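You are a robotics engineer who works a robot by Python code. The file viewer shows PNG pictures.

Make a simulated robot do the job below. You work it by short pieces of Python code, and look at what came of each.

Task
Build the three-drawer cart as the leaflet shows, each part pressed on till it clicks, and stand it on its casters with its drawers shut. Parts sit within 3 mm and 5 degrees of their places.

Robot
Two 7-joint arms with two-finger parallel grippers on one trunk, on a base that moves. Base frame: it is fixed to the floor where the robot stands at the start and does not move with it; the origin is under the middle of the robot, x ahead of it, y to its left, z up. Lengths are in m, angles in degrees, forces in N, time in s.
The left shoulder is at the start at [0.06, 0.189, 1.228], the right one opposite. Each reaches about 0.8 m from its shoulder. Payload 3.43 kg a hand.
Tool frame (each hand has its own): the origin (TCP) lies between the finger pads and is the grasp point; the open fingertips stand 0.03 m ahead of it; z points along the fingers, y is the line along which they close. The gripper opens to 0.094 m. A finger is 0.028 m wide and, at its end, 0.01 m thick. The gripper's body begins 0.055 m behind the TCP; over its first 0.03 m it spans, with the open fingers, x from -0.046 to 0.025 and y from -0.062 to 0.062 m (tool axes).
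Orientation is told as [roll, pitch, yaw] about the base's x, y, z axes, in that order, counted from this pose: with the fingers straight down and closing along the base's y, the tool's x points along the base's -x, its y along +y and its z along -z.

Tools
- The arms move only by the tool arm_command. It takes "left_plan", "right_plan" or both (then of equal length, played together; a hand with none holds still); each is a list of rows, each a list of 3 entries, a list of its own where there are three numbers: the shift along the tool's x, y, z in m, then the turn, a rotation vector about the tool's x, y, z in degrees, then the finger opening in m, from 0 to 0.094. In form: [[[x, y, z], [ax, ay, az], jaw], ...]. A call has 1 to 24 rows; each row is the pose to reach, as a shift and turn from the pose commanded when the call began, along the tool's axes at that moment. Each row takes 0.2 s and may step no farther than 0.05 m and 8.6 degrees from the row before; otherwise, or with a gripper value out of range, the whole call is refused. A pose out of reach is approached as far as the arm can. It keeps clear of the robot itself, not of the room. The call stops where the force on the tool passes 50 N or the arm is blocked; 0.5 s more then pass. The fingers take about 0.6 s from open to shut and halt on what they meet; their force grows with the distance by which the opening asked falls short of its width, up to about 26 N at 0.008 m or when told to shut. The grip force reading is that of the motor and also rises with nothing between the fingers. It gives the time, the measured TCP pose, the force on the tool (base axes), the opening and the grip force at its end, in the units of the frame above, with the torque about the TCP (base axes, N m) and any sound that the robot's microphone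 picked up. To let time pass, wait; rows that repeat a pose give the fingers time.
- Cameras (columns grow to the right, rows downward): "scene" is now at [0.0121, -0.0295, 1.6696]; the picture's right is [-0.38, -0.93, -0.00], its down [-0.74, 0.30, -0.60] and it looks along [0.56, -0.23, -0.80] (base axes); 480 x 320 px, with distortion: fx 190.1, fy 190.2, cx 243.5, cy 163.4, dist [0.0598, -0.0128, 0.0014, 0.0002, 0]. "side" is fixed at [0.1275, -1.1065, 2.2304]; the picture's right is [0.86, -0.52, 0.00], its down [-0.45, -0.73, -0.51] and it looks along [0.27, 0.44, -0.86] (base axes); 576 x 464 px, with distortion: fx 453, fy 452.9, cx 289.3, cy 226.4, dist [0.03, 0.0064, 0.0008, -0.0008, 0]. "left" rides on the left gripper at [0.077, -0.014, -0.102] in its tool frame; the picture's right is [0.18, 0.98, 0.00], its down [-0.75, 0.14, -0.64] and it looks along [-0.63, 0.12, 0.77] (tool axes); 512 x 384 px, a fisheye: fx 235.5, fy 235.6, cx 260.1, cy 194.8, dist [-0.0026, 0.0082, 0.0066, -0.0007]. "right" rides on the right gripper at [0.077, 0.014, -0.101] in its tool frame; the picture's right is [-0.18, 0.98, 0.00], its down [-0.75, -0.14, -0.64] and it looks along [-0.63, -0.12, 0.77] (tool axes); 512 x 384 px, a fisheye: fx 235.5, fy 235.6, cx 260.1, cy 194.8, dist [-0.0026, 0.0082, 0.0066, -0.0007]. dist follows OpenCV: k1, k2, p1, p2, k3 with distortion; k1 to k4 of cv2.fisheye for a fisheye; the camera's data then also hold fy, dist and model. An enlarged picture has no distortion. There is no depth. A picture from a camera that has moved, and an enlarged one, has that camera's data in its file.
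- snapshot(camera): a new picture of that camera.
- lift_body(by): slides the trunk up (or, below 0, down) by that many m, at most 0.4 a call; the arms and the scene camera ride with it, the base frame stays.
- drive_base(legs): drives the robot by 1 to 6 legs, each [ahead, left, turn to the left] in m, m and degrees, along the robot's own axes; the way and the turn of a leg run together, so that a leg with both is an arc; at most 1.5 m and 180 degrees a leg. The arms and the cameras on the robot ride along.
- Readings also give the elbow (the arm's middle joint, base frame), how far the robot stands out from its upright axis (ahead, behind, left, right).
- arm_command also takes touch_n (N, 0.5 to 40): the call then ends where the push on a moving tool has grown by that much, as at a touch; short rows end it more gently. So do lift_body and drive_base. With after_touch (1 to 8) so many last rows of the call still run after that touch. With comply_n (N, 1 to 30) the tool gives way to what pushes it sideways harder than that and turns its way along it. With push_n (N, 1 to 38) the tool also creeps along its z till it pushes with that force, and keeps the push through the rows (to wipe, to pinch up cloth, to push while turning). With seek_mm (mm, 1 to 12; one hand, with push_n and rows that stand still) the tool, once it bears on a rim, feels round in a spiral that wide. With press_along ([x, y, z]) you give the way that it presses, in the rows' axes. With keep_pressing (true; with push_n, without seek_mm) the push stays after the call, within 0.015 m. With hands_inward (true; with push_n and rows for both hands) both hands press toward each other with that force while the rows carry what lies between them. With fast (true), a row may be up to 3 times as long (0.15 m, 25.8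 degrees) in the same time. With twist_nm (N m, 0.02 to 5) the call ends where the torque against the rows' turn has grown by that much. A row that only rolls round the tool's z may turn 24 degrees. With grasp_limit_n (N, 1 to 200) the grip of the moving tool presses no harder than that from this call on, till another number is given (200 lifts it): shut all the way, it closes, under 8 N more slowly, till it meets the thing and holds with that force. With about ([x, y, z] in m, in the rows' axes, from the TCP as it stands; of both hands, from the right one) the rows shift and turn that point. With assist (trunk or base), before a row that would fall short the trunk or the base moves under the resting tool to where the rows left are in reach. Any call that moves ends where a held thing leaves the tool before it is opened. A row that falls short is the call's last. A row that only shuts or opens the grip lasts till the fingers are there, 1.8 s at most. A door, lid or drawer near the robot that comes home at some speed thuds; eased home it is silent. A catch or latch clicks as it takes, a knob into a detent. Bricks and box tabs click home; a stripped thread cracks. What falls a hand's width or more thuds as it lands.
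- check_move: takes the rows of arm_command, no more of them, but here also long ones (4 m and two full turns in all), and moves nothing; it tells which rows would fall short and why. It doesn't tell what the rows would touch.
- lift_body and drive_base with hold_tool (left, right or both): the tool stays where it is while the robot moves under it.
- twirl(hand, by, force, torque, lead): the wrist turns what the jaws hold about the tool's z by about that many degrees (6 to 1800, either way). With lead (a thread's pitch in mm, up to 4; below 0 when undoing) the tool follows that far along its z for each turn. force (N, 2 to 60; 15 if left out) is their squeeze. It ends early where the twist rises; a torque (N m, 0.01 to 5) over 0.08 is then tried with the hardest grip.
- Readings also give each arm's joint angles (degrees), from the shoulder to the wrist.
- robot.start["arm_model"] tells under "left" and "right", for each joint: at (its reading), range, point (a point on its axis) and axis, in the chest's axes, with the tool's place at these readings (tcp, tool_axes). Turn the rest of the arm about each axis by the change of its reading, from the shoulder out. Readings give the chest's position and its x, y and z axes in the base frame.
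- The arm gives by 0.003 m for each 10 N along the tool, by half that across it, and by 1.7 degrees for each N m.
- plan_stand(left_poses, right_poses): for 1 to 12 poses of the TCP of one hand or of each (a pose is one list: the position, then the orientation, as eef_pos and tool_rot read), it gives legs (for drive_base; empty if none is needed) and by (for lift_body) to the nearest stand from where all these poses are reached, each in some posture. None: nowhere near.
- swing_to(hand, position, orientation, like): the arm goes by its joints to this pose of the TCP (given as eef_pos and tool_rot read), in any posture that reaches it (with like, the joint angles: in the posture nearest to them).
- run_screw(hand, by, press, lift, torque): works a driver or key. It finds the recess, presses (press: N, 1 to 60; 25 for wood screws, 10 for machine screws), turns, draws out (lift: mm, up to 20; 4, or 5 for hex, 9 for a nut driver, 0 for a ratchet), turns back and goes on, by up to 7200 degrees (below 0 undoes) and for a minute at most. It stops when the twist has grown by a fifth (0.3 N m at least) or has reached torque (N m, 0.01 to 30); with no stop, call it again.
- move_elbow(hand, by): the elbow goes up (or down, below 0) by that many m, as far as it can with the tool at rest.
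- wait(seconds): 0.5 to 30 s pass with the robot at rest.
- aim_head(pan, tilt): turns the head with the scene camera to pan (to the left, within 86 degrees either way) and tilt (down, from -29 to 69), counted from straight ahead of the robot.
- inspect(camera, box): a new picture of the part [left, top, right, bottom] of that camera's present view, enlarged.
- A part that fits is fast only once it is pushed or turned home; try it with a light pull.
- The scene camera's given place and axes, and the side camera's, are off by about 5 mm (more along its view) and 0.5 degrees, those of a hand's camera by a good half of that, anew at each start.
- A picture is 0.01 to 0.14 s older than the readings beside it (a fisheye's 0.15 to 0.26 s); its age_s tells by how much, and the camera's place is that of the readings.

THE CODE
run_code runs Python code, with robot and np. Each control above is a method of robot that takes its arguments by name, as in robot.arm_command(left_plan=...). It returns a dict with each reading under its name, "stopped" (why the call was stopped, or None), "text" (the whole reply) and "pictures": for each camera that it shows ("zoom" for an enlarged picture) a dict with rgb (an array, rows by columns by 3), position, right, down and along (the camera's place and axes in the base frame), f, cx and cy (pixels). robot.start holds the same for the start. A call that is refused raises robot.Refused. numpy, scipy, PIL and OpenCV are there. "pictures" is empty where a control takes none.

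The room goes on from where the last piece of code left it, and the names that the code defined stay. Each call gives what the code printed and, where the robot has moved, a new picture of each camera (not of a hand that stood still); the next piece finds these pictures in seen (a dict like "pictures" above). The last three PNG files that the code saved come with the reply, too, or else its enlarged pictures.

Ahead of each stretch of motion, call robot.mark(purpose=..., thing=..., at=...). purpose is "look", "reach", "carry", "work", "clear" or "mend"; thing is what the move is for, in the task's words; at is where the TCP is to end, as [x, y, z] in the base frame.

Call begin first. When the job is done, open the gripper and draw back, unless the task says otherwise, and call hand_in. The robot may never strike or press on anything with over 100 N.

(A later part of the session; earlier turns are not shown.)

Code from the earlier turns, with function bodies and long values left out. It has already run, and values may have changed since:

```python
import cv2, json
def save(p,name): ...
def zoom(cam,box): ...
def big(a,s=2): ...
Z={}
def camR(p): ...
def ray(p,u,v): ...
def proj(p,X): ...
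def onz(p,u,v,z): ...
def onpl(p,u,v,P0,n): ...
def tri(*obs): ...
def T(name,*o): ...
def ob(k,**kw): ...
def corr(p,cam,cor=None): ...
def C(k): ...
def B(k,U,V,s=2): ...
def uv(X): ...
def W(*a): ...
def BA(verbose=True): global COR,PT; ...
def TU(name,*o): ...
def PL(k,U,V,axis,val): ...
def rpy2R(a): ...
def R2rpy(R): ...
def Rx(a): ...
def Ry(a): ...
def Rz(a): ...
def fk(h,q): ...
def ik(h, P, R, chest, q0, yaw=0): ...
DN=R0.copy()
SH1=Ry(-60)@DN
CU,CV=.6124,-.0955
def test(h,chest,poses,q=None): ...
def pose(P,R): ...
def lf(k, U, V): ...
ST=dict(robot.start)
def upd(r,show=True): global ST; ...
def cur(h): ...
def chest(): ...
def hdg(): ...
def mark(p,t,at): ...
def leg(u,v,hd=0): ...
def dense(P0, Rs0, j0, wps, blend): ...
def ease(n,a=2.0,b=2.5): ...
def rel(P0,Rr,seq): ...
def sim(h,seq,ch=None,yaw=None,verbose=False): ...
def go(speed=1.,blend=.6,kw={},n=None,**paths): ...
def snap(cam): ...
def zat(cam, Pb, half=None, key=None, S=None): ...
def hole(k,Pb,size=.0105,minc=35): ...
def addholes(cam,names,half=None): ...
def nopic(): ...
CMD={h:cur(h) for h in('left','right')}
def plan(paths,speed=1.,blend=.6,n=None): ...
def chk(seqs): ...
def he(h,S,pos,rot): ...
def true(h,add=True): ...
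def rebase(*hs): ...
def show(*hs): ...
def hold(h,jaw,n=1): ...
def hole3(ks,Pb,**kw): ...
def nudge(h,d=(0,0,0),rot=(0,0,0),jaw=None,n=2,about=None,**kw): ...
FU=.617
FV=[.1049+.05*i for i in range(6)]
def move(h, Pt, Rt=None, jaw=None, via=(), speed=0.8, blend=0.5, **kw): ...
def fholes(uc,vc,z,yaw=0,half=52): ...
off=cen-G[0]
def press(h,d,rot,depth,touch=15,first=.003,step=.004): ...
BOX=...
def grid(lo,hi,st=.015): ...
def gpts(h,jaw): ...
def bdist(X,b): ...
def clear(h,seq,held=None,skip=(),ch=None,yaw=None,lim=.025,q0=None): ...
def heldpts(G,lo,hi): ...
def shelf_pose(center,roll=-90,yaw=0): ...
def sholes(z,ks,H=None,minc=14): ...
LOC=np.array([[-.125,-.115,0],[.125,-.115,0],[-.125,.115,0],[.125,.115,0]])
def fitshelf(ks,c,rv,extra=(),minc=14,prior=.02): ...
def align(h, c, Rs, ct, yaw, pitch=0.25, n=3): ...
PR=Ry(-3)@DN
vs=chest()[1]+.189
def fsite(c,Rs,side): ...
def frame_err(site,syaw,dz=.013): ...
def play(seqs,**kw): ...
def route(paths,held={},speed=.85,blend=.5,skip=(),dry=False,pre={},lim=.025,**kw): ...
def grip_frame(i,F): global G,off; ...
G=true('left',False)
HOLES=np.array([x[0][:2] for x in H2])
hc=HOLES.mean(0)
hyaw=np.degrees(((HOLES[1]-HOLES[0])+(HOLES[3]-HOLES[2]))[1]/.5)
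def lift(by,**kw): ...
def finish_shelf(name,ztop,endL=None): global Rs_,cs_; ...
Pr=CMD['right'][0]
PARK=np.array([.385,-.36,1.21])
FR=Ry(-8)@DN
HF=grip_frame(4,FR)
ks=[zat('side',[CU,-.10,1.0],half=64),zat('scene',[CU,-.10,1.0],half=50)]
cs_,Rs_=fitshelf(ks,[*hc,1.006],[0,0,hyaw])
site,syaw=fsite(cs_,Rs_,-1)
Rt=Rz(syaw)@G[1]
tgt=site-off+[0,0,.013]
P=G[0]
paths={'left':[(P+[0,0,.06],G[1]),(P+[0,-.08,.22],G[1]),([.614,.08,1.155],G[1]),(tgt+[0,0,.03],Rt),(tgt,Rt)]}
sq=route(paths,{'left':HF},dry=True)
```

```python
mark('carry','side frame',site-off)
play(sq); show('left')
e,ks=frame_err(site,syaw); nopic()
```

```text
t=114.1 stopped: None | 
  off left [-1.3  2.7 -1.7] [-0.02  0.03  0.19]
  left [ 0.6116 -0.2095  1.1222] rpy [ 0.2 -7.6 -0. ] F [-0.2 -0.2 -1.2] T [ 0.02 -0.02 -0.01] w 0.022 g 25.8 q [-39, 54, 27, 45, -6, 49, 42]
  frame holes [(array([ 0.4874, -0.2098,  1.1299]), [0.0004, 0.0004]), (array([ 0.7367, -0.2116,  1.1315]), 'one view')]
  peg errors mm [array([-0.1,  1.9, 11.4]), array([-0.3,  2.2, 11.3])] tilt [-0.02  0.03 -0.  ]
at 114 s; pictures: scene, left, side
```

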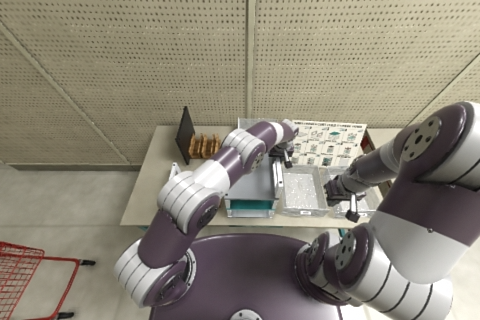

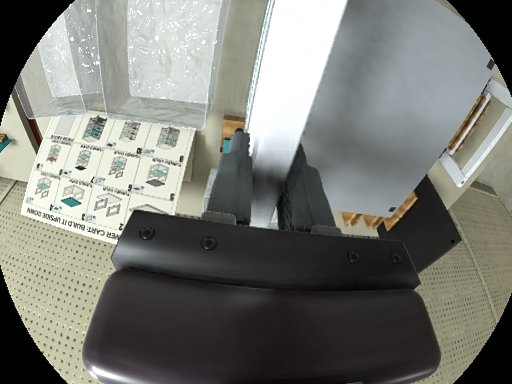

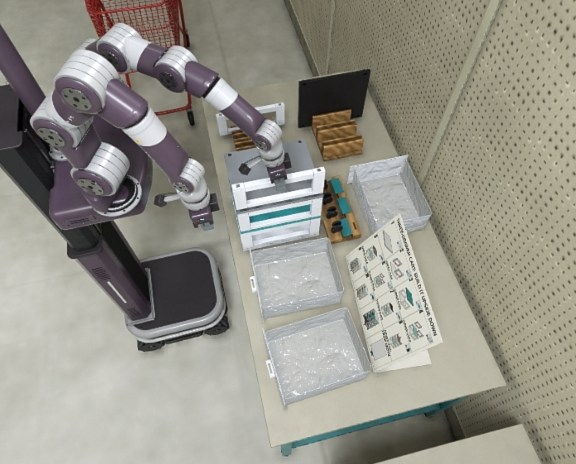

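```python
mark('work','side frame',site-off)
r=press('left',[0,-.0011],[0,0,0],.026,first=.002)
o,ks=fholes(*site); nopic()
```

```text
t=116.0 stopped: stopped in row 7 (left hand): the force on the tool changed by as much as was asked; the commanded pose now lies on the row's line, as far along as the tool got | 
   heard snap
  off left [ 0.6 -0.  12.9] [-0.05 -0.24  0.11]
  left [ 0.6131 -0.2125  1.1103] rpy [ 0.2 -7.9 -0. ] F [-0.8  0.3  0.8] T [-0.1  -0.07  0.05] w 0.0219 g 25.9 q [-39, 56, 26, 43, -7, 48, 43]
  frame holes [(array([ 0.4875, -0.213 ,  1.1181]), [0.0002, 0.0002]), (array([ 0.7373, -0.2136,  1.1185]), 'one view')]
at 116 s; pictures: scene, left, side
```

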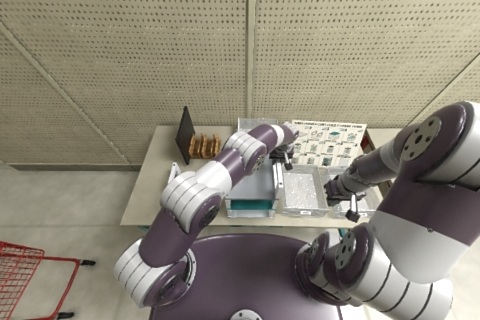

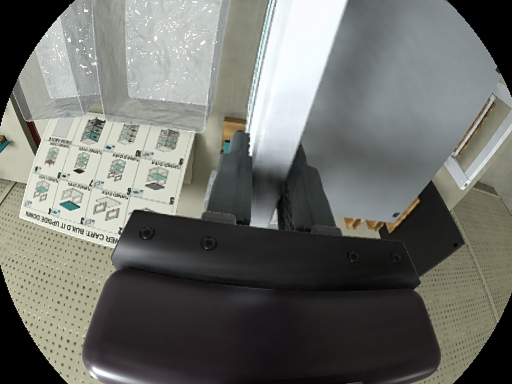

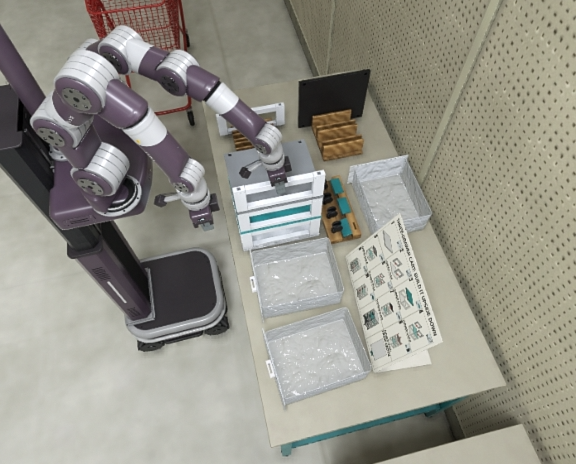

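```python
BOX['fr']=([.468,-.223,1.0],[.758,-.203,1.119])
P,R=CMD['left']; mark('clear','side frame',P+[0,0,.055])
play({'left':hold('left',.042)})
mark('reach','side frame',[FU,FV[5],.856])
route({'left':[(P+[0,0,.054],R),(P+[0,.07,.054],FR),([FU,.10,1.10],FR),([FU,FV[5]-.01,.96],FR),([FU,FV[5]-.001,.90],FR),([FU,FV[5]-.001,.856],FR)]},speed=.85)
HF=grip_frame(5,FR)
ks=[zat('side',[CU,-.10,1.0],half=64),zat('scene',[CU,-.10,1.0],half=54)]
hl=[hole3(ks,[*a,1.006],minc=14) for a in HOLES[2:]]; print(hl)
site=np.r_[(hl[0][0][:2]+hl[1][0][:2])/2,1.1184]; syaw=np.degrees((hl[1][0][1]-hl[0][0][1])/.25); print(site,syaw)
assert abs(site[1]-.0175)<.003 and abs(syaw)<.8
Rt=Rz(syaw)@G[1]; tgt=site-off+[0,0,.013]; P=G[0]
mark('carry','side frame',site-off)
route({'left':[(P+[0,0,.06],G[1]),(P+[0,-.10,.21],G[1]),([.614,.09,1.15],G[1]),(tgt+[0,0,.03],Rt),(tgt,Rt)]},{'left':HF},speed=.8)
e,ks=frame_err(site,syaw); nopic()
```

```text
t=116.9 stopped: None | 
  off left [-0.5  0.5 -0.5] [ 0.05  0.04 -0.  ]
 clear left 21 rows; ik 0.0 end q [ 28.  97.  19.  26.   7.  32. -35.] min|q6| 22.0 max dq 10.0 {('finger', 'fr'): (0.009, 1), ('finger', 'f5'): (0.009, 19)}
 check: every row is in reach
t=122.1 stopped: None | 
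  off left [ 0.5  0.1 -0.3] [ 0.13  0.02 -0.12]
  left [0.6175 0.354  0.8557] rpy [ 0.1 -8.  -0.1] F [ 0.2 -0.4 -0.4] T [ 0.04  0.03 -0.02] w 0.0417 g 0.0 q [28, 97, 18, 27, 7, 31, -35]
t=122.7 stopped: None | 
  off left [-1.6  0.1  0.1] [ 0.15  0.28 -0.03]
  left [0.6156 0.354  0.856 ] rpy [ 0.2 -7.7 -0.1] F [-0.8  0.1 -0.1] T [-0.01 -0.08  0.01] w 0.0217 g 25.3 q [28, 97, 18, 27, 7, 31, -35]
  frame holes [(array([0.4921, 0.3539, 0.863 ]), 'one view'), (array([0.742 , 0.3533, 0.8634]), [0.0, 0.0])]
frame top centre from TCP [0.0014 0.     0.0073]
[(array([0.488 , 0.0171, 1.006 ]), [0.0003, 0.0003]), (array([0.7379, 0.0166, 1.0063]), [0.0001, 0.0001])]
[0.6129 0.0168 1.1184] -0.10707132480682305
 clear left 16 rows; ik 0.0 end q [-15.  32.  38.  74.  -4.  29.  18.] min|q6| 24.0 max dq 11.0 {('held', 'table'): (0.02, 0), ('held', 'frack'): (-0.021, 0), ('held', 'cart'): (0.005, 15)}
 check: every row is in reach
t=127.0 stopped: None | 
  off left [-1.6  2.7 -0.5] [-0.1   0.03  0.13]
  left [0.6099 0.0196 1.1236] rpy [ 0.1 -7.7 -0.1] F [ 0.3 -0.2 -1.1] T [-0.02  0.02  0.02] w 0.0217 g 25.9 q [-15, 31, 39, 75, -4, 28, 18]
  frame holes [(array([0.4853, 0.0185, 1.1306]), [0.0003, 0.0003]), (array([0.7348, 0.017 , 1.1314]), 'one view')]
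  peg errors mm [array([-2.7,  1.2, 12.2]), array([-3. ,  0.7, 12.5])] tilt [-0.1   0.03  0.03]
at 127 s; pictures: scene, left, side
```

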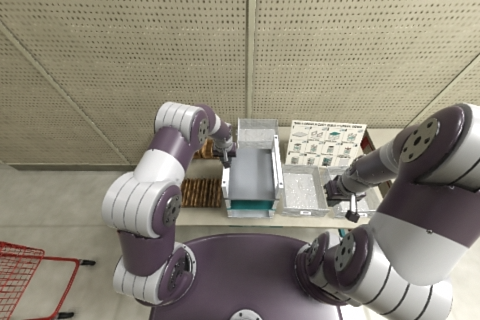

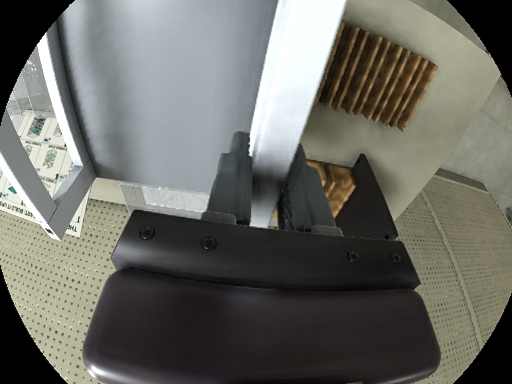

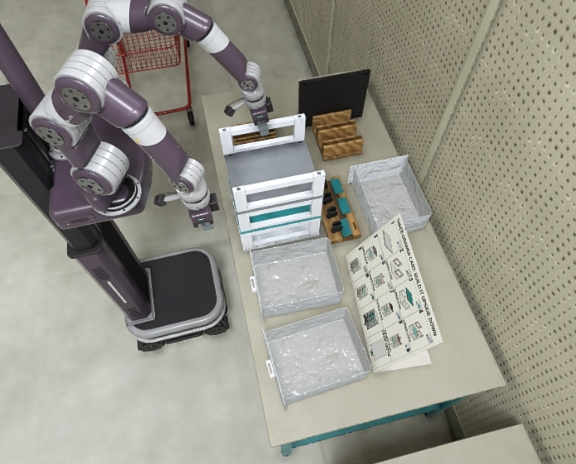

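```python
mark('work','side frame',site-off)
r=press('left',[.0016,-.0001],[0,0,.05],.026,first=.002)
o,ks=fholes(*site); nopic()
```

```text
t=129.0 stopped: stopped in row 7 (left hand): the force on the tool changed by as much as was asked; the commanded pose now lies on the row's line, as far along as the tool got | 
   heard snap
  off left [ 1.4 -1.2 12.8] [-0.16 -0.12 -0.03]
  left [0.614  0.0163 1.1108] rpy [ 0.  -7.8 -0.1] F [-1.1  1.3 -0.1] T [-0.15 -0.14 -0.09] w 0.0217 g 25.9 q [-15, 33, 39, 73, -4, 27, 17]
  frame holes [(array([0.4886, 0.017 , 1.118 ]), [0.0002, 0.0002]), (array([0.7384, 0.0159, 1.1184]), 'one view')]
at 129 s; pictures: scene, left, side
```

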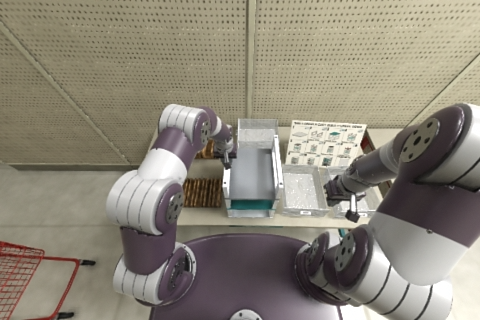

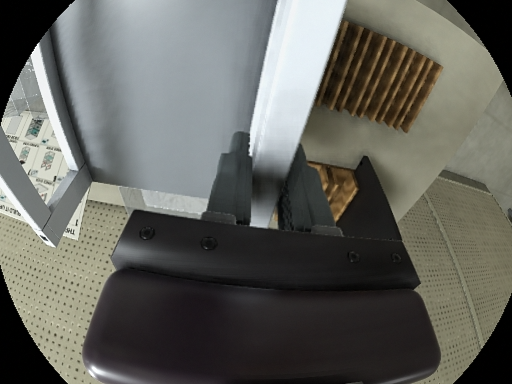

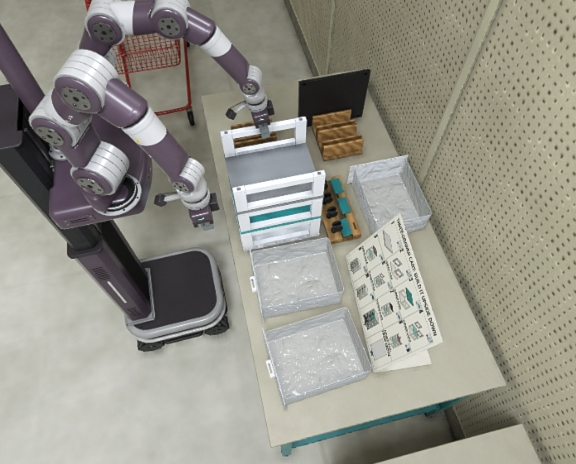

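```python
BOX['fl']=([.468,.006,1.0],[.758,.026,1.119])
P,R=CMD['left']; mark('clear','side frame',P+[0,0,.055])
play({'left':hold('left',.042)})
GT=np.array([.836,.3135,.876]); dz=chest()[2]-1.215; print(dz)
mark('reach','black base',GT)
route({'left':[(P+[0,0,.056],R),([.625,vs-.03,1.167],FR),([.64,vs,1.15],Ry(-18)@DN),([.68,vs+.01,1.11],Ry(-58)@DN),(GT-SH1[:,2]*.075+[0,0,dz],SH1)]},speed=.9)
ks=[zat('side',[CU,-.10,1.10],half=70),zat('scene',[CU,-.10,1.118],half=58)]
H3=[hole3(ks,[*a,1.1183]) for a in HOLES]; print(H3)
lift(-dz); show('left')
k=zat('left',[.811,.3135,.876],half=80); save(big(Z[k]['rgb'],1.5),'a.png')
sq=route({'left':[(GT,SH1)]},speed=.5,skip=['black'],dry=True)
```

```text
t=129.7 stopped: None | 
  off left [ 0.3 -0.8 -1.3] [ 0.11 -0.08 -0.1 ]
0.15239999999999965
 clear left 17 rows; ik 0.0 end q [ 24.  65.  33.  51. -41. -33.  23.] min|q6| 2.0 max dq 12.0 {('finger', 'fl'): (0.011, 0)}
 check: every row is in reach
t=134.1 stopped: None | 
  off left [-0.4 -0.2 -2.7] [-0.05  0.48 -0.01]
  left [0.7706 0.3133 1.0632] rpy [ -0.1 -59.5   0.1] F [ 0.6  0.3 -0.5] T [-0.01  0.02  0.05] w 0.042 g 0.0 q [24, 64, 35, 49, -42, -32, 24]
[(array([ 0.4877, -0.2128,  1.1181]), [0.0003, 0.0003]), (array([ 0.7377, -0.2137,  1.1184]), [0.0002, 0.0002]), (array([0.4886, 0.0169, 1.1183]), [0.0002, 0.0002]), (array([0.7385, 0.0161, 1.1185]), [0.0001, 0.0001])]
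t=136.4 stopped: None | 
  chest [ 0.1099 -0.0676  1.2181]
  left [0.7693 0.3146 0.913 ] rpy [ -0.  -59.6  -0.2] F [ 0.4  0.8 -0.7] T [0.02 0.02 0.02] w 0.042 g 0.1 q [24, 64, 37, 47, -43, -32, 25]
 clear left 5 rows; ik 0.0 end q [ 20.  95.   7.  31. -60. -21.  47.] min|q6| 21.0 max dq 9.0 {}
 check: every row is in reach
at 136 s; pictures: scene, right, left, side, a.png
```

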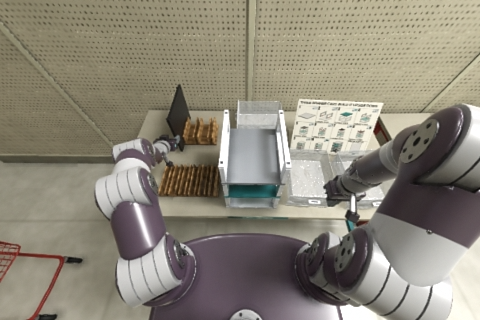

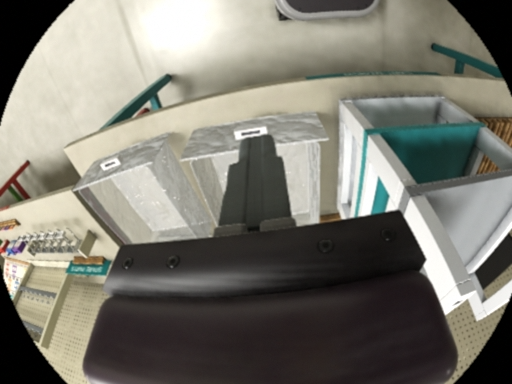

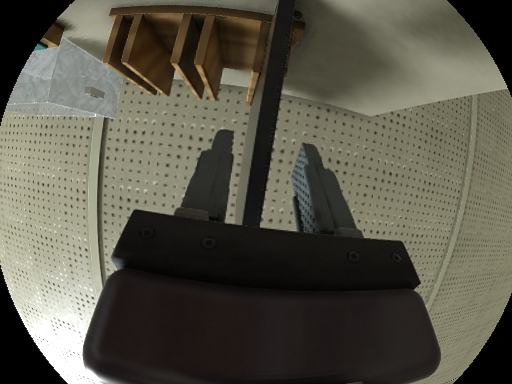

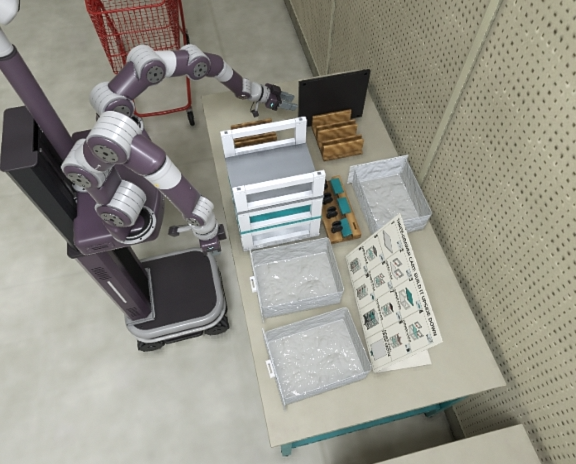

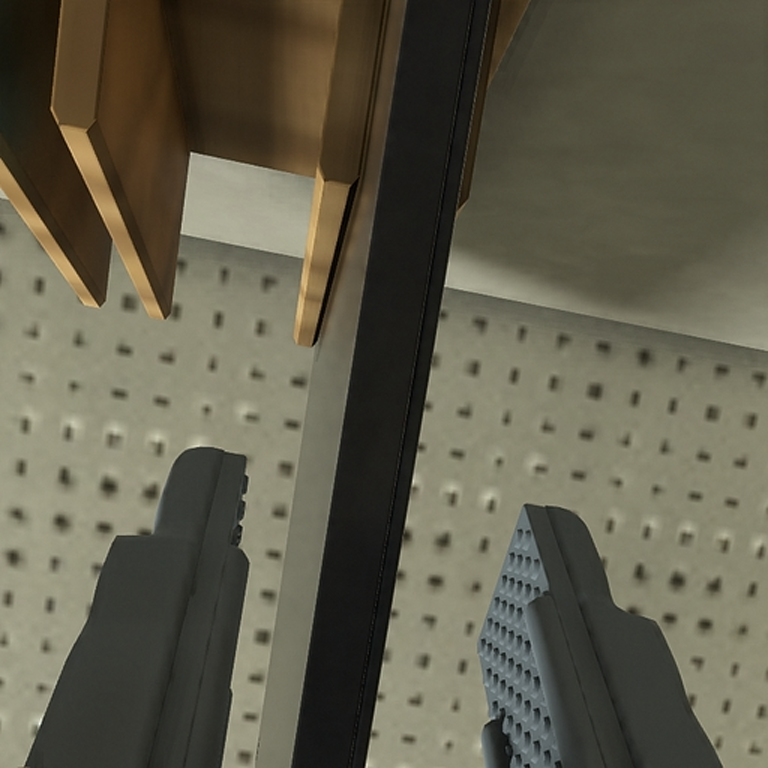

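```python
play(sq); show('left')
play({'left':hold('left',0.)}); show('left')
G=true('left',False); print(ST['trunk travel left (down, up)'])
HOLES=np.array([x[0][:2] for x in H3]); hc=HOLES.mean(0); hyaw=np.degrees(((HOLES[1]-HOLES[0])+(HOLES[3]-HOLES[2]))[1]/.5); print(hc,hyaw)
BOX.pop('black'); BOX['cart']=([.468,-.224,.74],[.758,.027,1.1185]); BOX.pop('fl'); BOX.pop('fr')
cS=np.array([.956,G[0][1],.876]); HS=heldpts(G,cS-[.145,.007,.125],cS+[.145,.015,.125]); inS=G[1].T@(cS-G[0])
e0=shelf_pose([hc[0],hc[1],1.1183+.007+.02],-90,hyaw); end=(e0[0],Rz(3.3)@e0[1])
w2=[shelf_pose([.83,.28,1.17],-25),shelf_pose([.69,.12,1.235],-70),(end[0]+[.015,.03,.05],end[1]),end]
keep=CMD['left']; CMD['left']=(keep[0]+[0,0,.195],keep[1])
sq=plan({'left':w2},speed=.85); clear('left',sq['left'],HS,ch=chest()+[0,0,.195]); CMD['left']=keep; nopic()
```

```text
t=137.9 stopped: None | 
  off left [-0.3 -0.8 -2.8] [ 0.35  0.23 -0.37]
  left [0.8357 0.3127 0.8732] rpy [  0.7 -59.8  -1. ] F [-0.9 -0.9  0.3] T [0.01 0.01 0.03] w 0.042 g 0.1 q [21, 95, 8, 31, -60, -22, 46]
t=138.5 stopped: None | 
  off left [ 0.1 -0.4 -2.1] [ 0.27  0.19 -0.2 ]
  left [0.836  0.3128 0.8731] rpy [  0.7 -59.7  -0.9] F [0.5 0.1 0.3] T [ 0.08 -0.04  0.  ] w 0.0181 g 25.7 q [21, 95, 7, 31, -60, -21, 46]
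[-0.789, 0.201]
[ 0.6131 -0.0984] -0.17765248300181172
 clear left 19 rows; ik 0.0 end q [ -43.   55.   59.   88.   16. -111.   95.] min|q6| 25.0 max dq 13.0 {('body', 'cart'): (0.006, 16), ('wrist', 'chest'): (0.024, 16), ('fore', 'chest'): (0.014, 18), ('finger', 'cart'): (0.011, 18), ('held', 'cart'): (0.012, 18)}
at 139 s; pictures: scene, left, side
```

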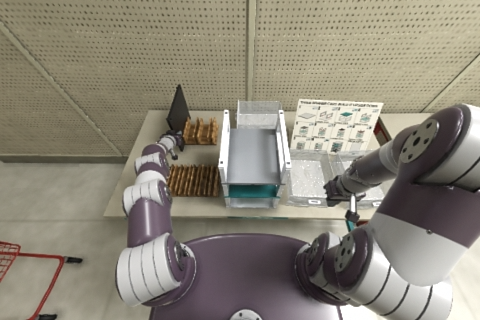

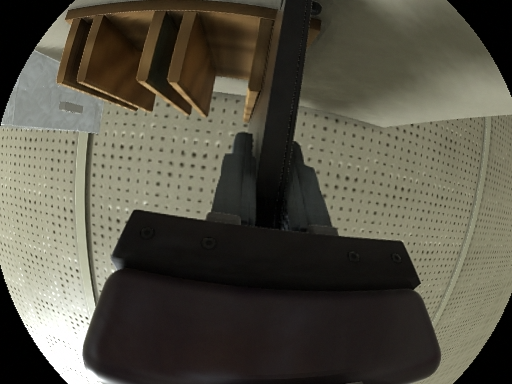

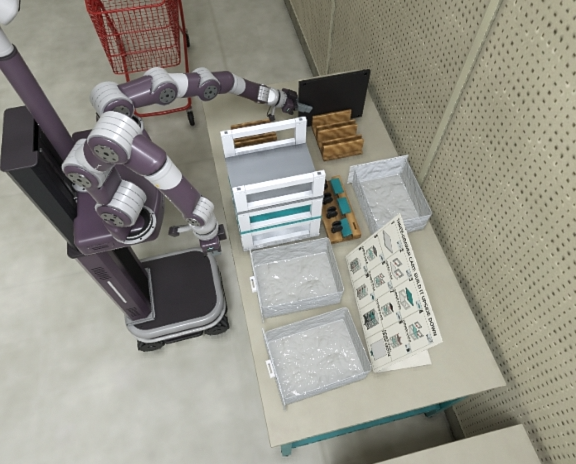

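```python
G=(G[0],SH1@Ry(0)) if False else G
Gq=Ry(.27)@SH1     # the plate lies along the pads; only the pitch is as gripped
e0=(e0[0],Rz(hyaw)@Rx(-90)@Gq); end=(e0[0],Rz(3.3)@e0[1])
w2=[shelf_pose([.83,.28,1.17],-25),shelf_pose([.69,.12,1.24],-70),(end[0]+[.003,.03,.06],end[1]),end]
mark('carry','black base',end[0]-[0,0,.02])
lift(.195)
route({'left':w2},{'left':HS},speed=.85)
ks=[zat('side',[CU,-.10,1.15],half=74),zat('scene',[CU,-.10,1.15],half=58)]
def gam(a,g=.5): return (255*(a/255.)**g).astype(np.uint8)
save(big(gam(Z[ks[0]]['rgb'])),'a.png');save(big(gam(Z[ks[1]]['rgb'])),'b.png')
```

```text
t=141.4 stopped: None | 
  chest [ 0.1121 -0.0679  1.4097]
 clear left 19 rows; ik 0.0 end q [ -43.   54.   59.   89.   16. -111.   96.] min|q6| 26.0 max dq 15.0 {('wrist', 'chest'): (0.01, 16), ('fore', 'chest'): (0.006, 16), ('body', 'cart'): (0.012, 17), ('finger', 'cart'): (0.011, 18), ('held', 'cart'): (0.01, 18)}
 check: every row is in reach
t=145.8 stopped: None | 
  off left [-1.8 -2.1  1.4] [0.07 0.14 0.13]
  left [ 0.4913 -0.1031  1.1467] rpy [-89.8  -0.   63. ] F [-0.3 -0.3 -2.8] T [ 0.02  0.32 -0.03] w 0.0181 g 26.0 q [-43, 41, 78, 75, 16, -104, 94]
at 146 s; pictures: scene, right, left, side, a.png, b.png
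```

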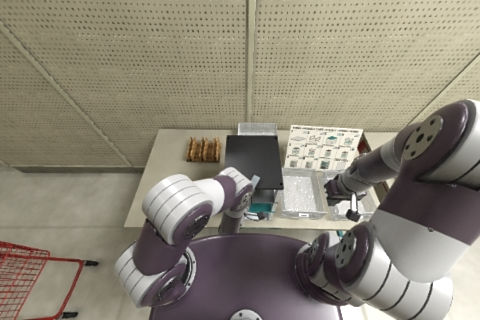

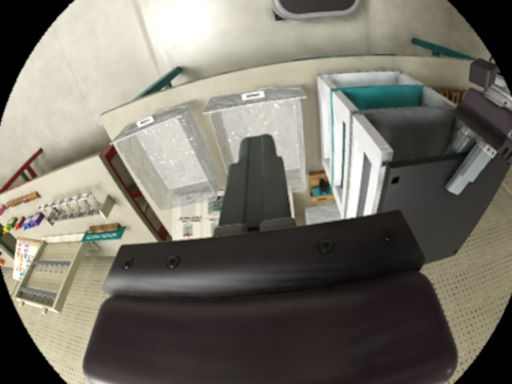

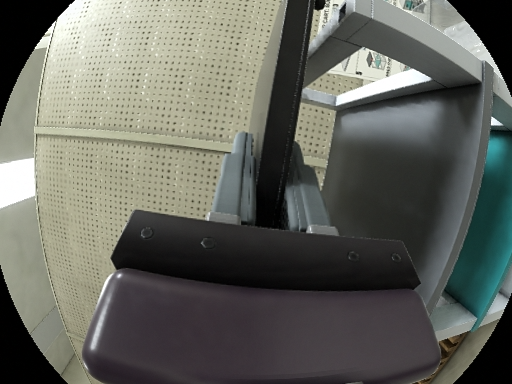

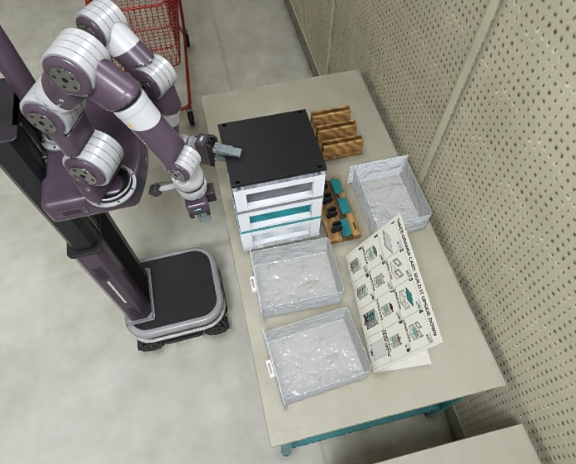

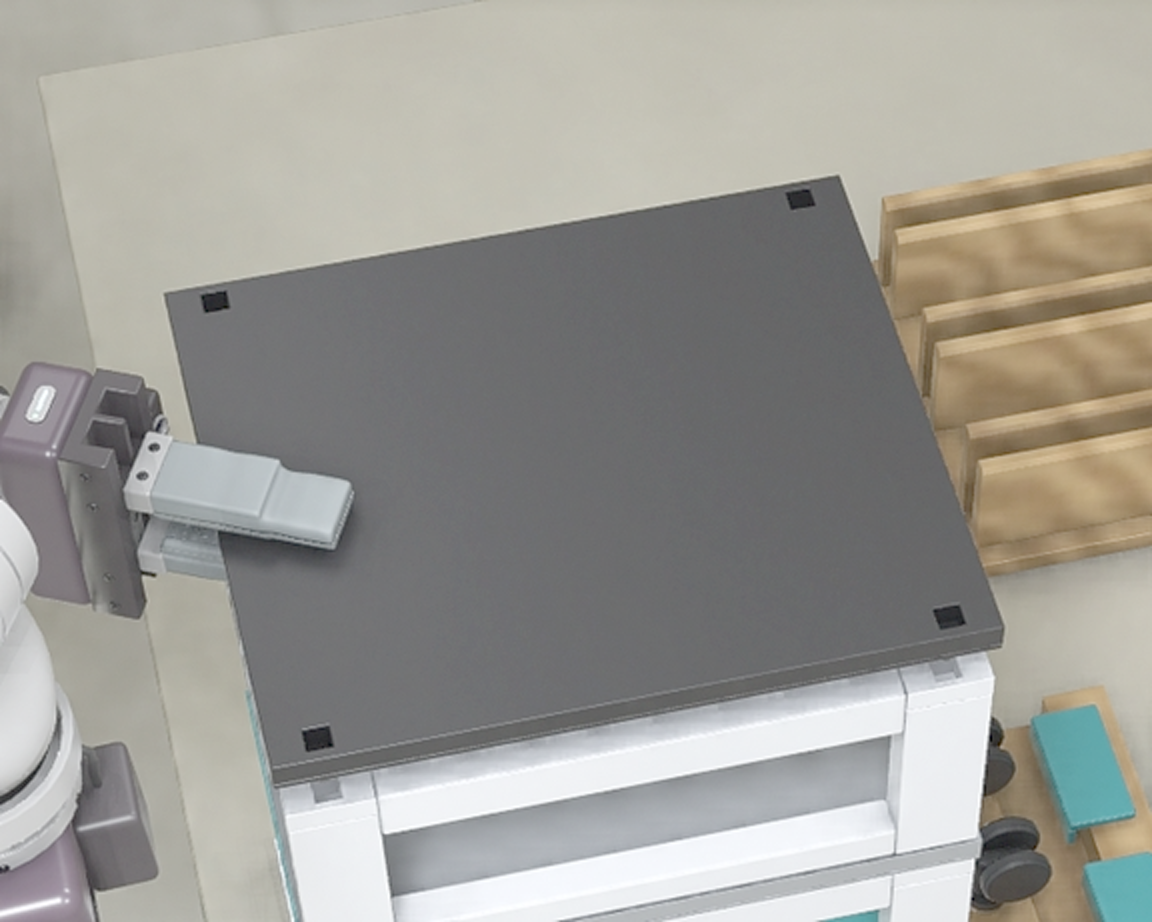

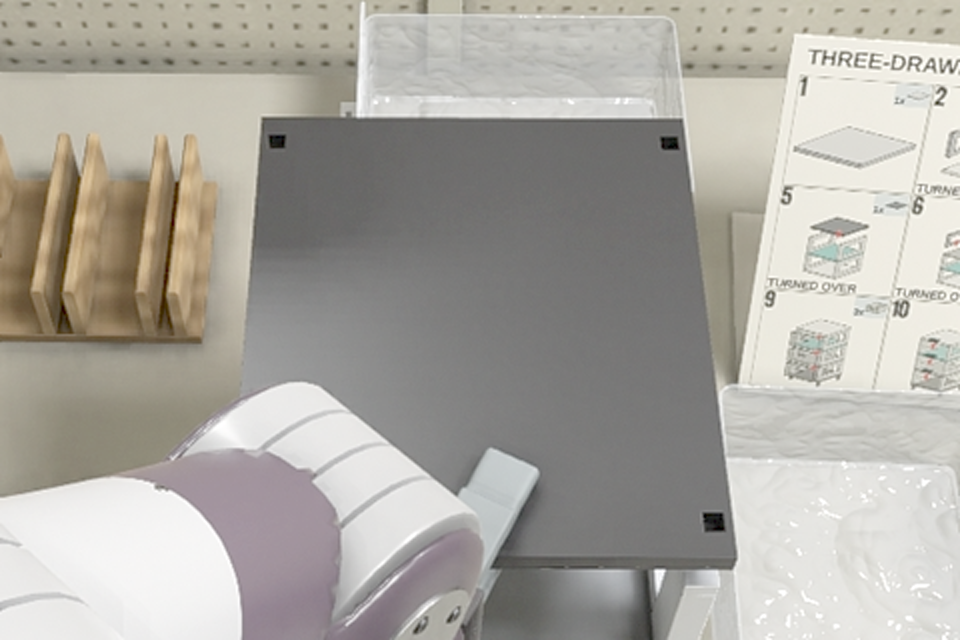

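```python
cs_,Rs_=fitshelf(ks,[hc[0],hc[1],1.152],[0,.5,hyaw])
d,rot=align('left',cs_,Rs_,[*hc,1.1323+.0125],hyaw,pitch=.4)
assert np.linalg.norm(d)<.015
d[:2]*=.65; rot[2]*=.8
nudge('left',d,rot,n=2)
ks=[zat('side',[CU,-.10,1.15],half=74),zat('scene',[CU,-.10,1.15],half=58)]
cs_,Rs_=fitshelf(ks,[*hc,1.145],[0,.4,hyaw]); print(hc,hyaw); nopic()
```

```text
shelf [ 0.612  -0.0991  1.1526] rot [-0.1   0.5   0.21] n [('side', 0), ('side', 1), ('scene', 0), ('scene', 1)] res 1.7 sd [ 0.2  0.2 10. ] [4.97 0.12 0.08]
  correction [ 1.1  1.6 -8. ] [ 0.1  -0.1  -0.39]
t=147.3 stopped: None | 
  off left [ 0.5  1.8 -0.1] [-0.01  0.2  -0.03]
  left [ 0.4938 -0.0988  1.1376] rpy [-89.8  -0.   62.6] F [ 0.2 -0.4 -2.5] T [-0.02  0.33 -0.01] w 0.0181 g 26.3 q [-42, 44, 78, 73, 14, -104, 93]
 shelf [ 0.6151 -0.098   1.143 ] rot [ 0.33  0.39 -0.32] n [('side', 0), ('side', 1), ('scene', 0), ('scene', 1)] res 2.1 sd [ 0.2  0.2 10. ] [4.97 0.12 0.08]
[ 0.6131 -0.0984] -0.17765248300181172
at 147 s; pictures: scene, left, side
```

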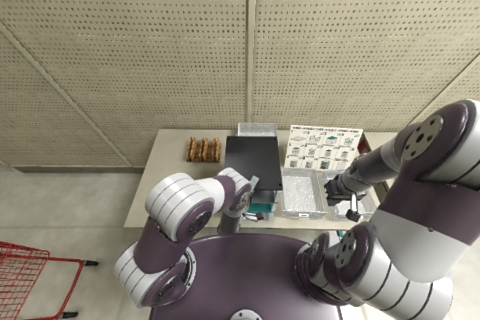

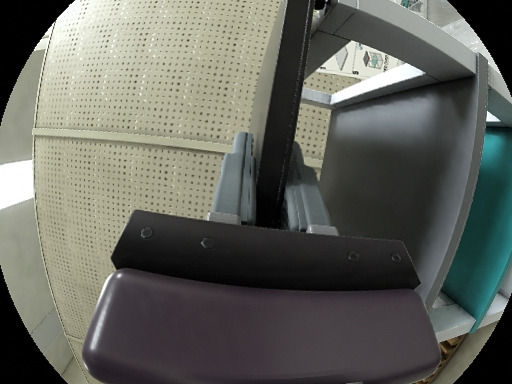

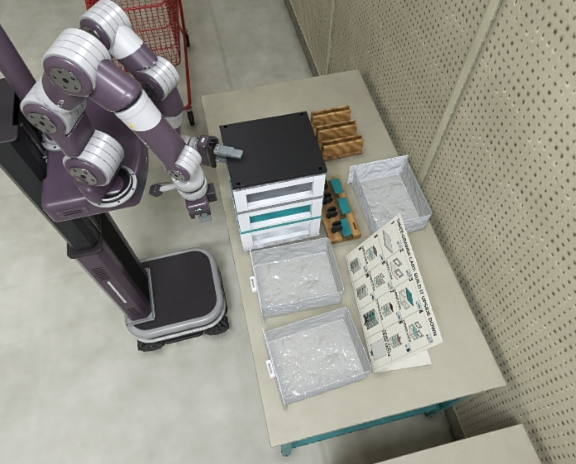

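```python
def hole(k,Pb,size=.0105,minc=35):
    q=C(k); im=cv2.GaussianBlur(Z[k]['rgb'].astype(np.float32).mean(2),(0,0),.6)
    cs=proj(q,[W(np.array(Pb)+[a*size/2,b*size/2,0]) for a,b in((-1,-1),(1,-1),(1,1),(-1,1))]); c0=cs.mean(0)
    A=cv2.contourArea(cs.astype(np.float32)); r=int(np.abs(cs-c0).max()*1.0+q['f']*.005/np.linalg.norm(W(Pb)-q['position']))+3
    x0,y0=int(c0[0])-r,int(c0[1])-r
    if x0<0 or y0<0 or x0+2*r>=im.shape[1] or y0+2*r>=im.shape[0]: return None
    sub=cv2.resize(im[y0:y0+2*r+1,x0:x0+2*r+1],None,fx=4,fy=4,interpolation=cv2.INTER_CUBIC)
    m0=np.zeros(sub.shape,np.uint8); cv2.fillConvexPoly(m0,((cs-[x0,y0])*4+1.5).astype(np.int32),1)
    hi=np.median(sub[m0==0]); lo=np.percentile(sub[m0>0],35)
    if hi-lo<minc: return None
    n,lab,st,cen=cv2.connectedComponentsWithStats((sub<hi-.38*(hi-lo)).astype(np.uint8))
    best=None
    for i in range(1,n):
        x,y,w,h,a=st[i]
        if x==0 or y==0 or x+w==sub.shape[1] or y+h==sub.shape[0]: continue
        if .6<a/16/A<1.5: best=(cen[i]-1.5)/4+[x0,y0],a/16/A
    return best
cs_,Rs_=fitshelf(ks,[*hc,1.145],[0,.4,hyaw]); print(hc,hyaw); nopic()
```

```text
shelf [ 0.615  -0.098   1.1424] rot [ 0.02  0.37 -0.3 ] n [('side', 0), ('side', 1), ('side', 2), ('side', 3), ('scene', 0), ('scene', 1), ('scene', 3)] res 2.2 sd [0.1 0.2 0.2] [0.08 0.08 0.04]
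[ 0.6131 -0.0984] -0.17765248300181172
at 147 s; pictures: none, as the robot has not moved
```

```python
mark('work','black base',[.492,-.099,1.125])
r=press('left',[-.0016,-.0003],[0,.1,.1],.024,touch=17,first=.001)
ks=[zat('side',[CU,-.10,1.13],half=74),zat('scene',[CU,-.10,1.13],half=58)]
cs_,Rs_=fitshelf(ks,[*hc,1.133],[0,0,hyaw]); nopic()
```

```text
t=149.2 stopped: stopped in row 7 (left hand): the force on the tool changed by as much as was asked; the commanded pose now lies on the row's line, as far along as the tool got | 
  off left [-0.2 -0.4 11.4] [-0.04 -0.6  -0.16]
  left [ 0.4916 -0.1007  1.1251] rpy [-90.4  -0.3  62.5] F [-0.4 -0.3  0.8] T [-0.01  0.13 -0.01] w 0.0181 g 26.3 q [-42, 48, 78, 70, 14, -105, 93]
 shelf [ 0.6134 -0.0981  1.1334] rot [ 0.01 -0.54 -0.22] n [('side', 0), ('side', 1), ('side', 2), ('side', 3), ('scene', 0), ('scene', 1), ('scene', 3)] res 1.5 sd [0.1 0.2 0.2] [0.08 0.08 0.04]
at 149 s; pictures: scene, left, side
```

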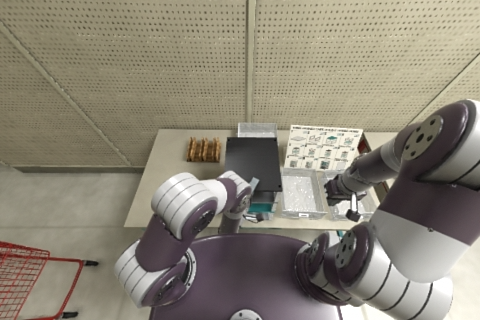

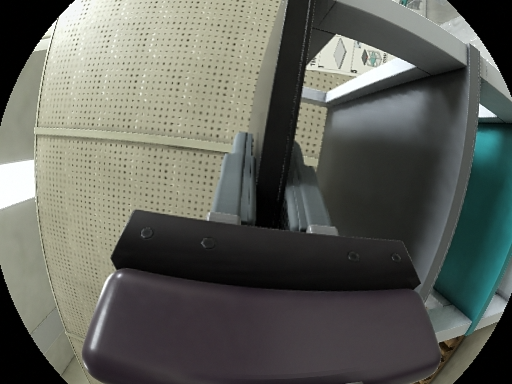

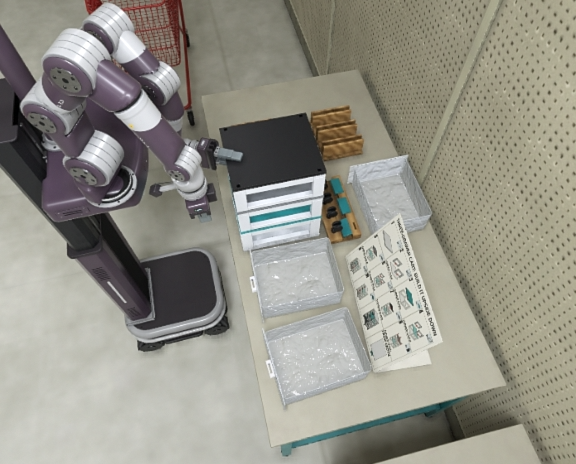

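```python
finish_shelf('black base',1.1323)
```

```text
t=149.7 stopped: None | 
  off left [ 0.2  0.6 -0.5] [-0.02  0.47  0.03]
 clear left 13 rows; ik 0.0 end q [ 26.  29.  84.  84. -85. -92.  72.] min|q6| 92.0 max dq 11.0 {('finger', 'cart'): (-0.04, 0), ('body', 'cart'): (0.019, 0), ('fore', 'chest'): (0.004, 1), ('cam', 'chest'): (0.008, 12), ('wrist', 'chest'): (0.011, 12)}
 clear right 13 rows; ik 0.0 end q [-19.  44.  22.  73.  -2.  39.  21.] min|q6| 22.0 max dq 9.0 {('finger', 'cart'): (0.012, 12)}
 check: every row is in reach
t=153.5 stopped: None | 
  off left [ 0.6  0.9 -1.7] [0.05 0.21 0.32]
  off right [ 0.1  1.8 -1.1] [-0.04  0.07  0.04]
  left [0.4193 0.0203 1.1834] rpy [-90.2  -0.1  32.8] F [1.6 0.3 0.2] T [-0.03  0.01 -0.01] w 0.0452 g 0.0 q [26, 30, 84, 85, -84, -92, 71]
  right [ 0.6301 -0.0952  1.1742] rpy [-0.  -2.9  0. ] F [-0.2 -0.4  0.3] T [0.03 0.04 0.  ] w 0.0001 g 20.4 q [-19, 43, 22, 73, -2, 39, 21]
t=155.4 stopped: stopped in row 7 (right hand): the force on the tool changed by as much as was asked; the commanded pose now lies on the row's line, as far along as the tool got | 
   heard snap
  off right [ 1.3 -0.4 19.3] [-0.05  0.15 -0.03]
  right [ 0.6313 -0.0968  1.1643] rpy [-0.1 -2.8 -0. ] F [ 0.3 -0.3  1.8] T [0.   0.03 0.01] w 0.0001 g 20.1 q [-19, 45, 22, 72, -2, 38, 21]
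 shelf [ 0.6133 -0.0982  1.1325] rot [ 0.03 -0.05 -0.28] n [('side', 0), ('side', 1), ('side', 2), ('side', 3), ('scene', 0), ('scene', 2), ('scene', 3)] res 2.4 sd [0.1 0.2 0.2] [0.08 0.08 0.04]
at 155 s; pictures: scene, right, left, side
```

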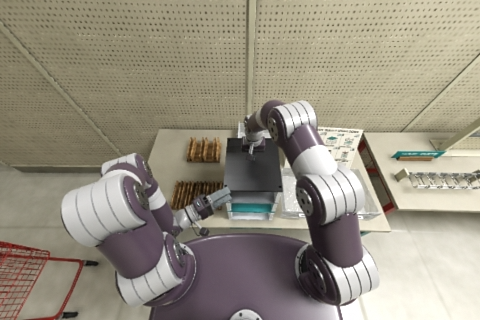

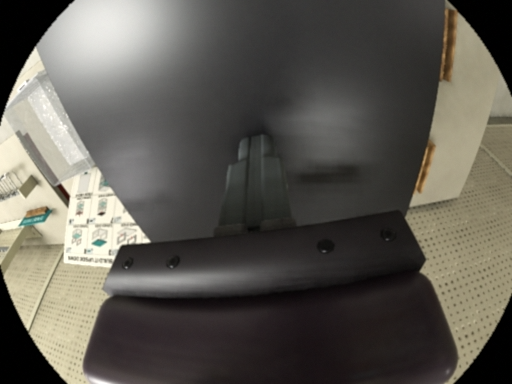

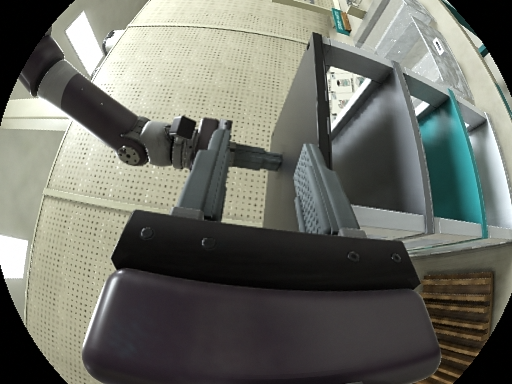

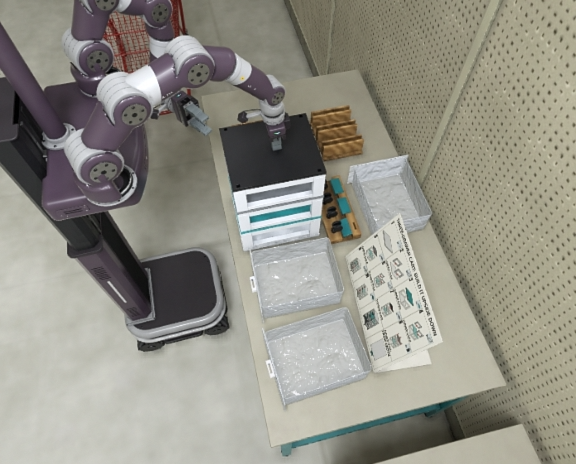

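```python
BH=[cs_+Rz(-.25)@l for l in LOC]; print(BH)
CV_=[]
for i,(U,V) in enumerate([(185,370),(368,357),(550,346),(730,336)]): p=uv(onz(*B('cs',U,V),.769)); print('collar',i,p); CV_.append(p[1])
for i,(U,V) in enumerate([(408,203),(464,363),(522,529),(583,704)]):
    vv=CV_[i]-.0145; print('wheel',i,PL('ca',U,V,1,vv),PL('ca',U-49,V+8,1,vv)[0].round(4),PL('ca',U+49,V-8,1,vv)[0].round(4))
for i,(U,V) in enumerate([(354,232),(408,391),(464,558),(523,730)]): print('collar side',PL('ca',U,V,1,CV_[i]))
print('lc wheel',[PL('lc',U,V,1,CV_[i]+.0145) for i,(U,V) in ((3,(291,417)),(2,(581,503)),(1,(846,581)))])
print('width',uv(onz(*B('cs',321,285),.80))[1]-uv(onz(*B('cs',411,285),.80))[1])
k=zat('side',[.82,-.16,.79],half=48); save(big(Z[k]['rgb']),'a.png')
k=zat('scene',[.86,-.68,.86],half=40); save(big(Z[k]['rgb']),'b.png')
```

```text
[array([ 0.4878, -0.2127,  1.1325]), array([ 0.7378, -0.2138,  1.1325]), array([0.4888, 0.0173, 1.1325]), array([0.7388, 0.0162, 1.1325])]
collar 0 [ 0.81   -0.0352  0.769 ]
collar 1 [ 0.8106 -0.1004  0.769 ]
collar 2 [ 0.8102 -0.1655  0.769 ]
collar 3 [ 0.8094 -0.2301  0.769 ]
wheel 0 [ 0.8224 -0.0497  0.7963] 0.8058 0.839
wheel 1 [ 0.8221 -0.1149  0.7976] 0.8058 0.8385
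wheel 2 [ 0.8218 -0.18    0.799 ] 0.8058 0.8379
wheel 3 [ 0.8221 -0.2446  0.7981] 0.8063 0.8379
collar side [ 0.8102 -0.0352  0.7643]
collar side [ 0.81   -0.1004  0.7648]
collar side [ 0.81   -0.1655  0.7639]
collar side [ 0.8104 -0.2301  0.7628]
lc wheel [array([ 0.8175, -0.2156,  0.7955]), array([ 0.8189, -0.151 ,  0.795 ]), array([ 0.8161, -0.0859,  0.7973])]
width 0.031316997298387425
at 155 s; pictures: a.png, b.png
```

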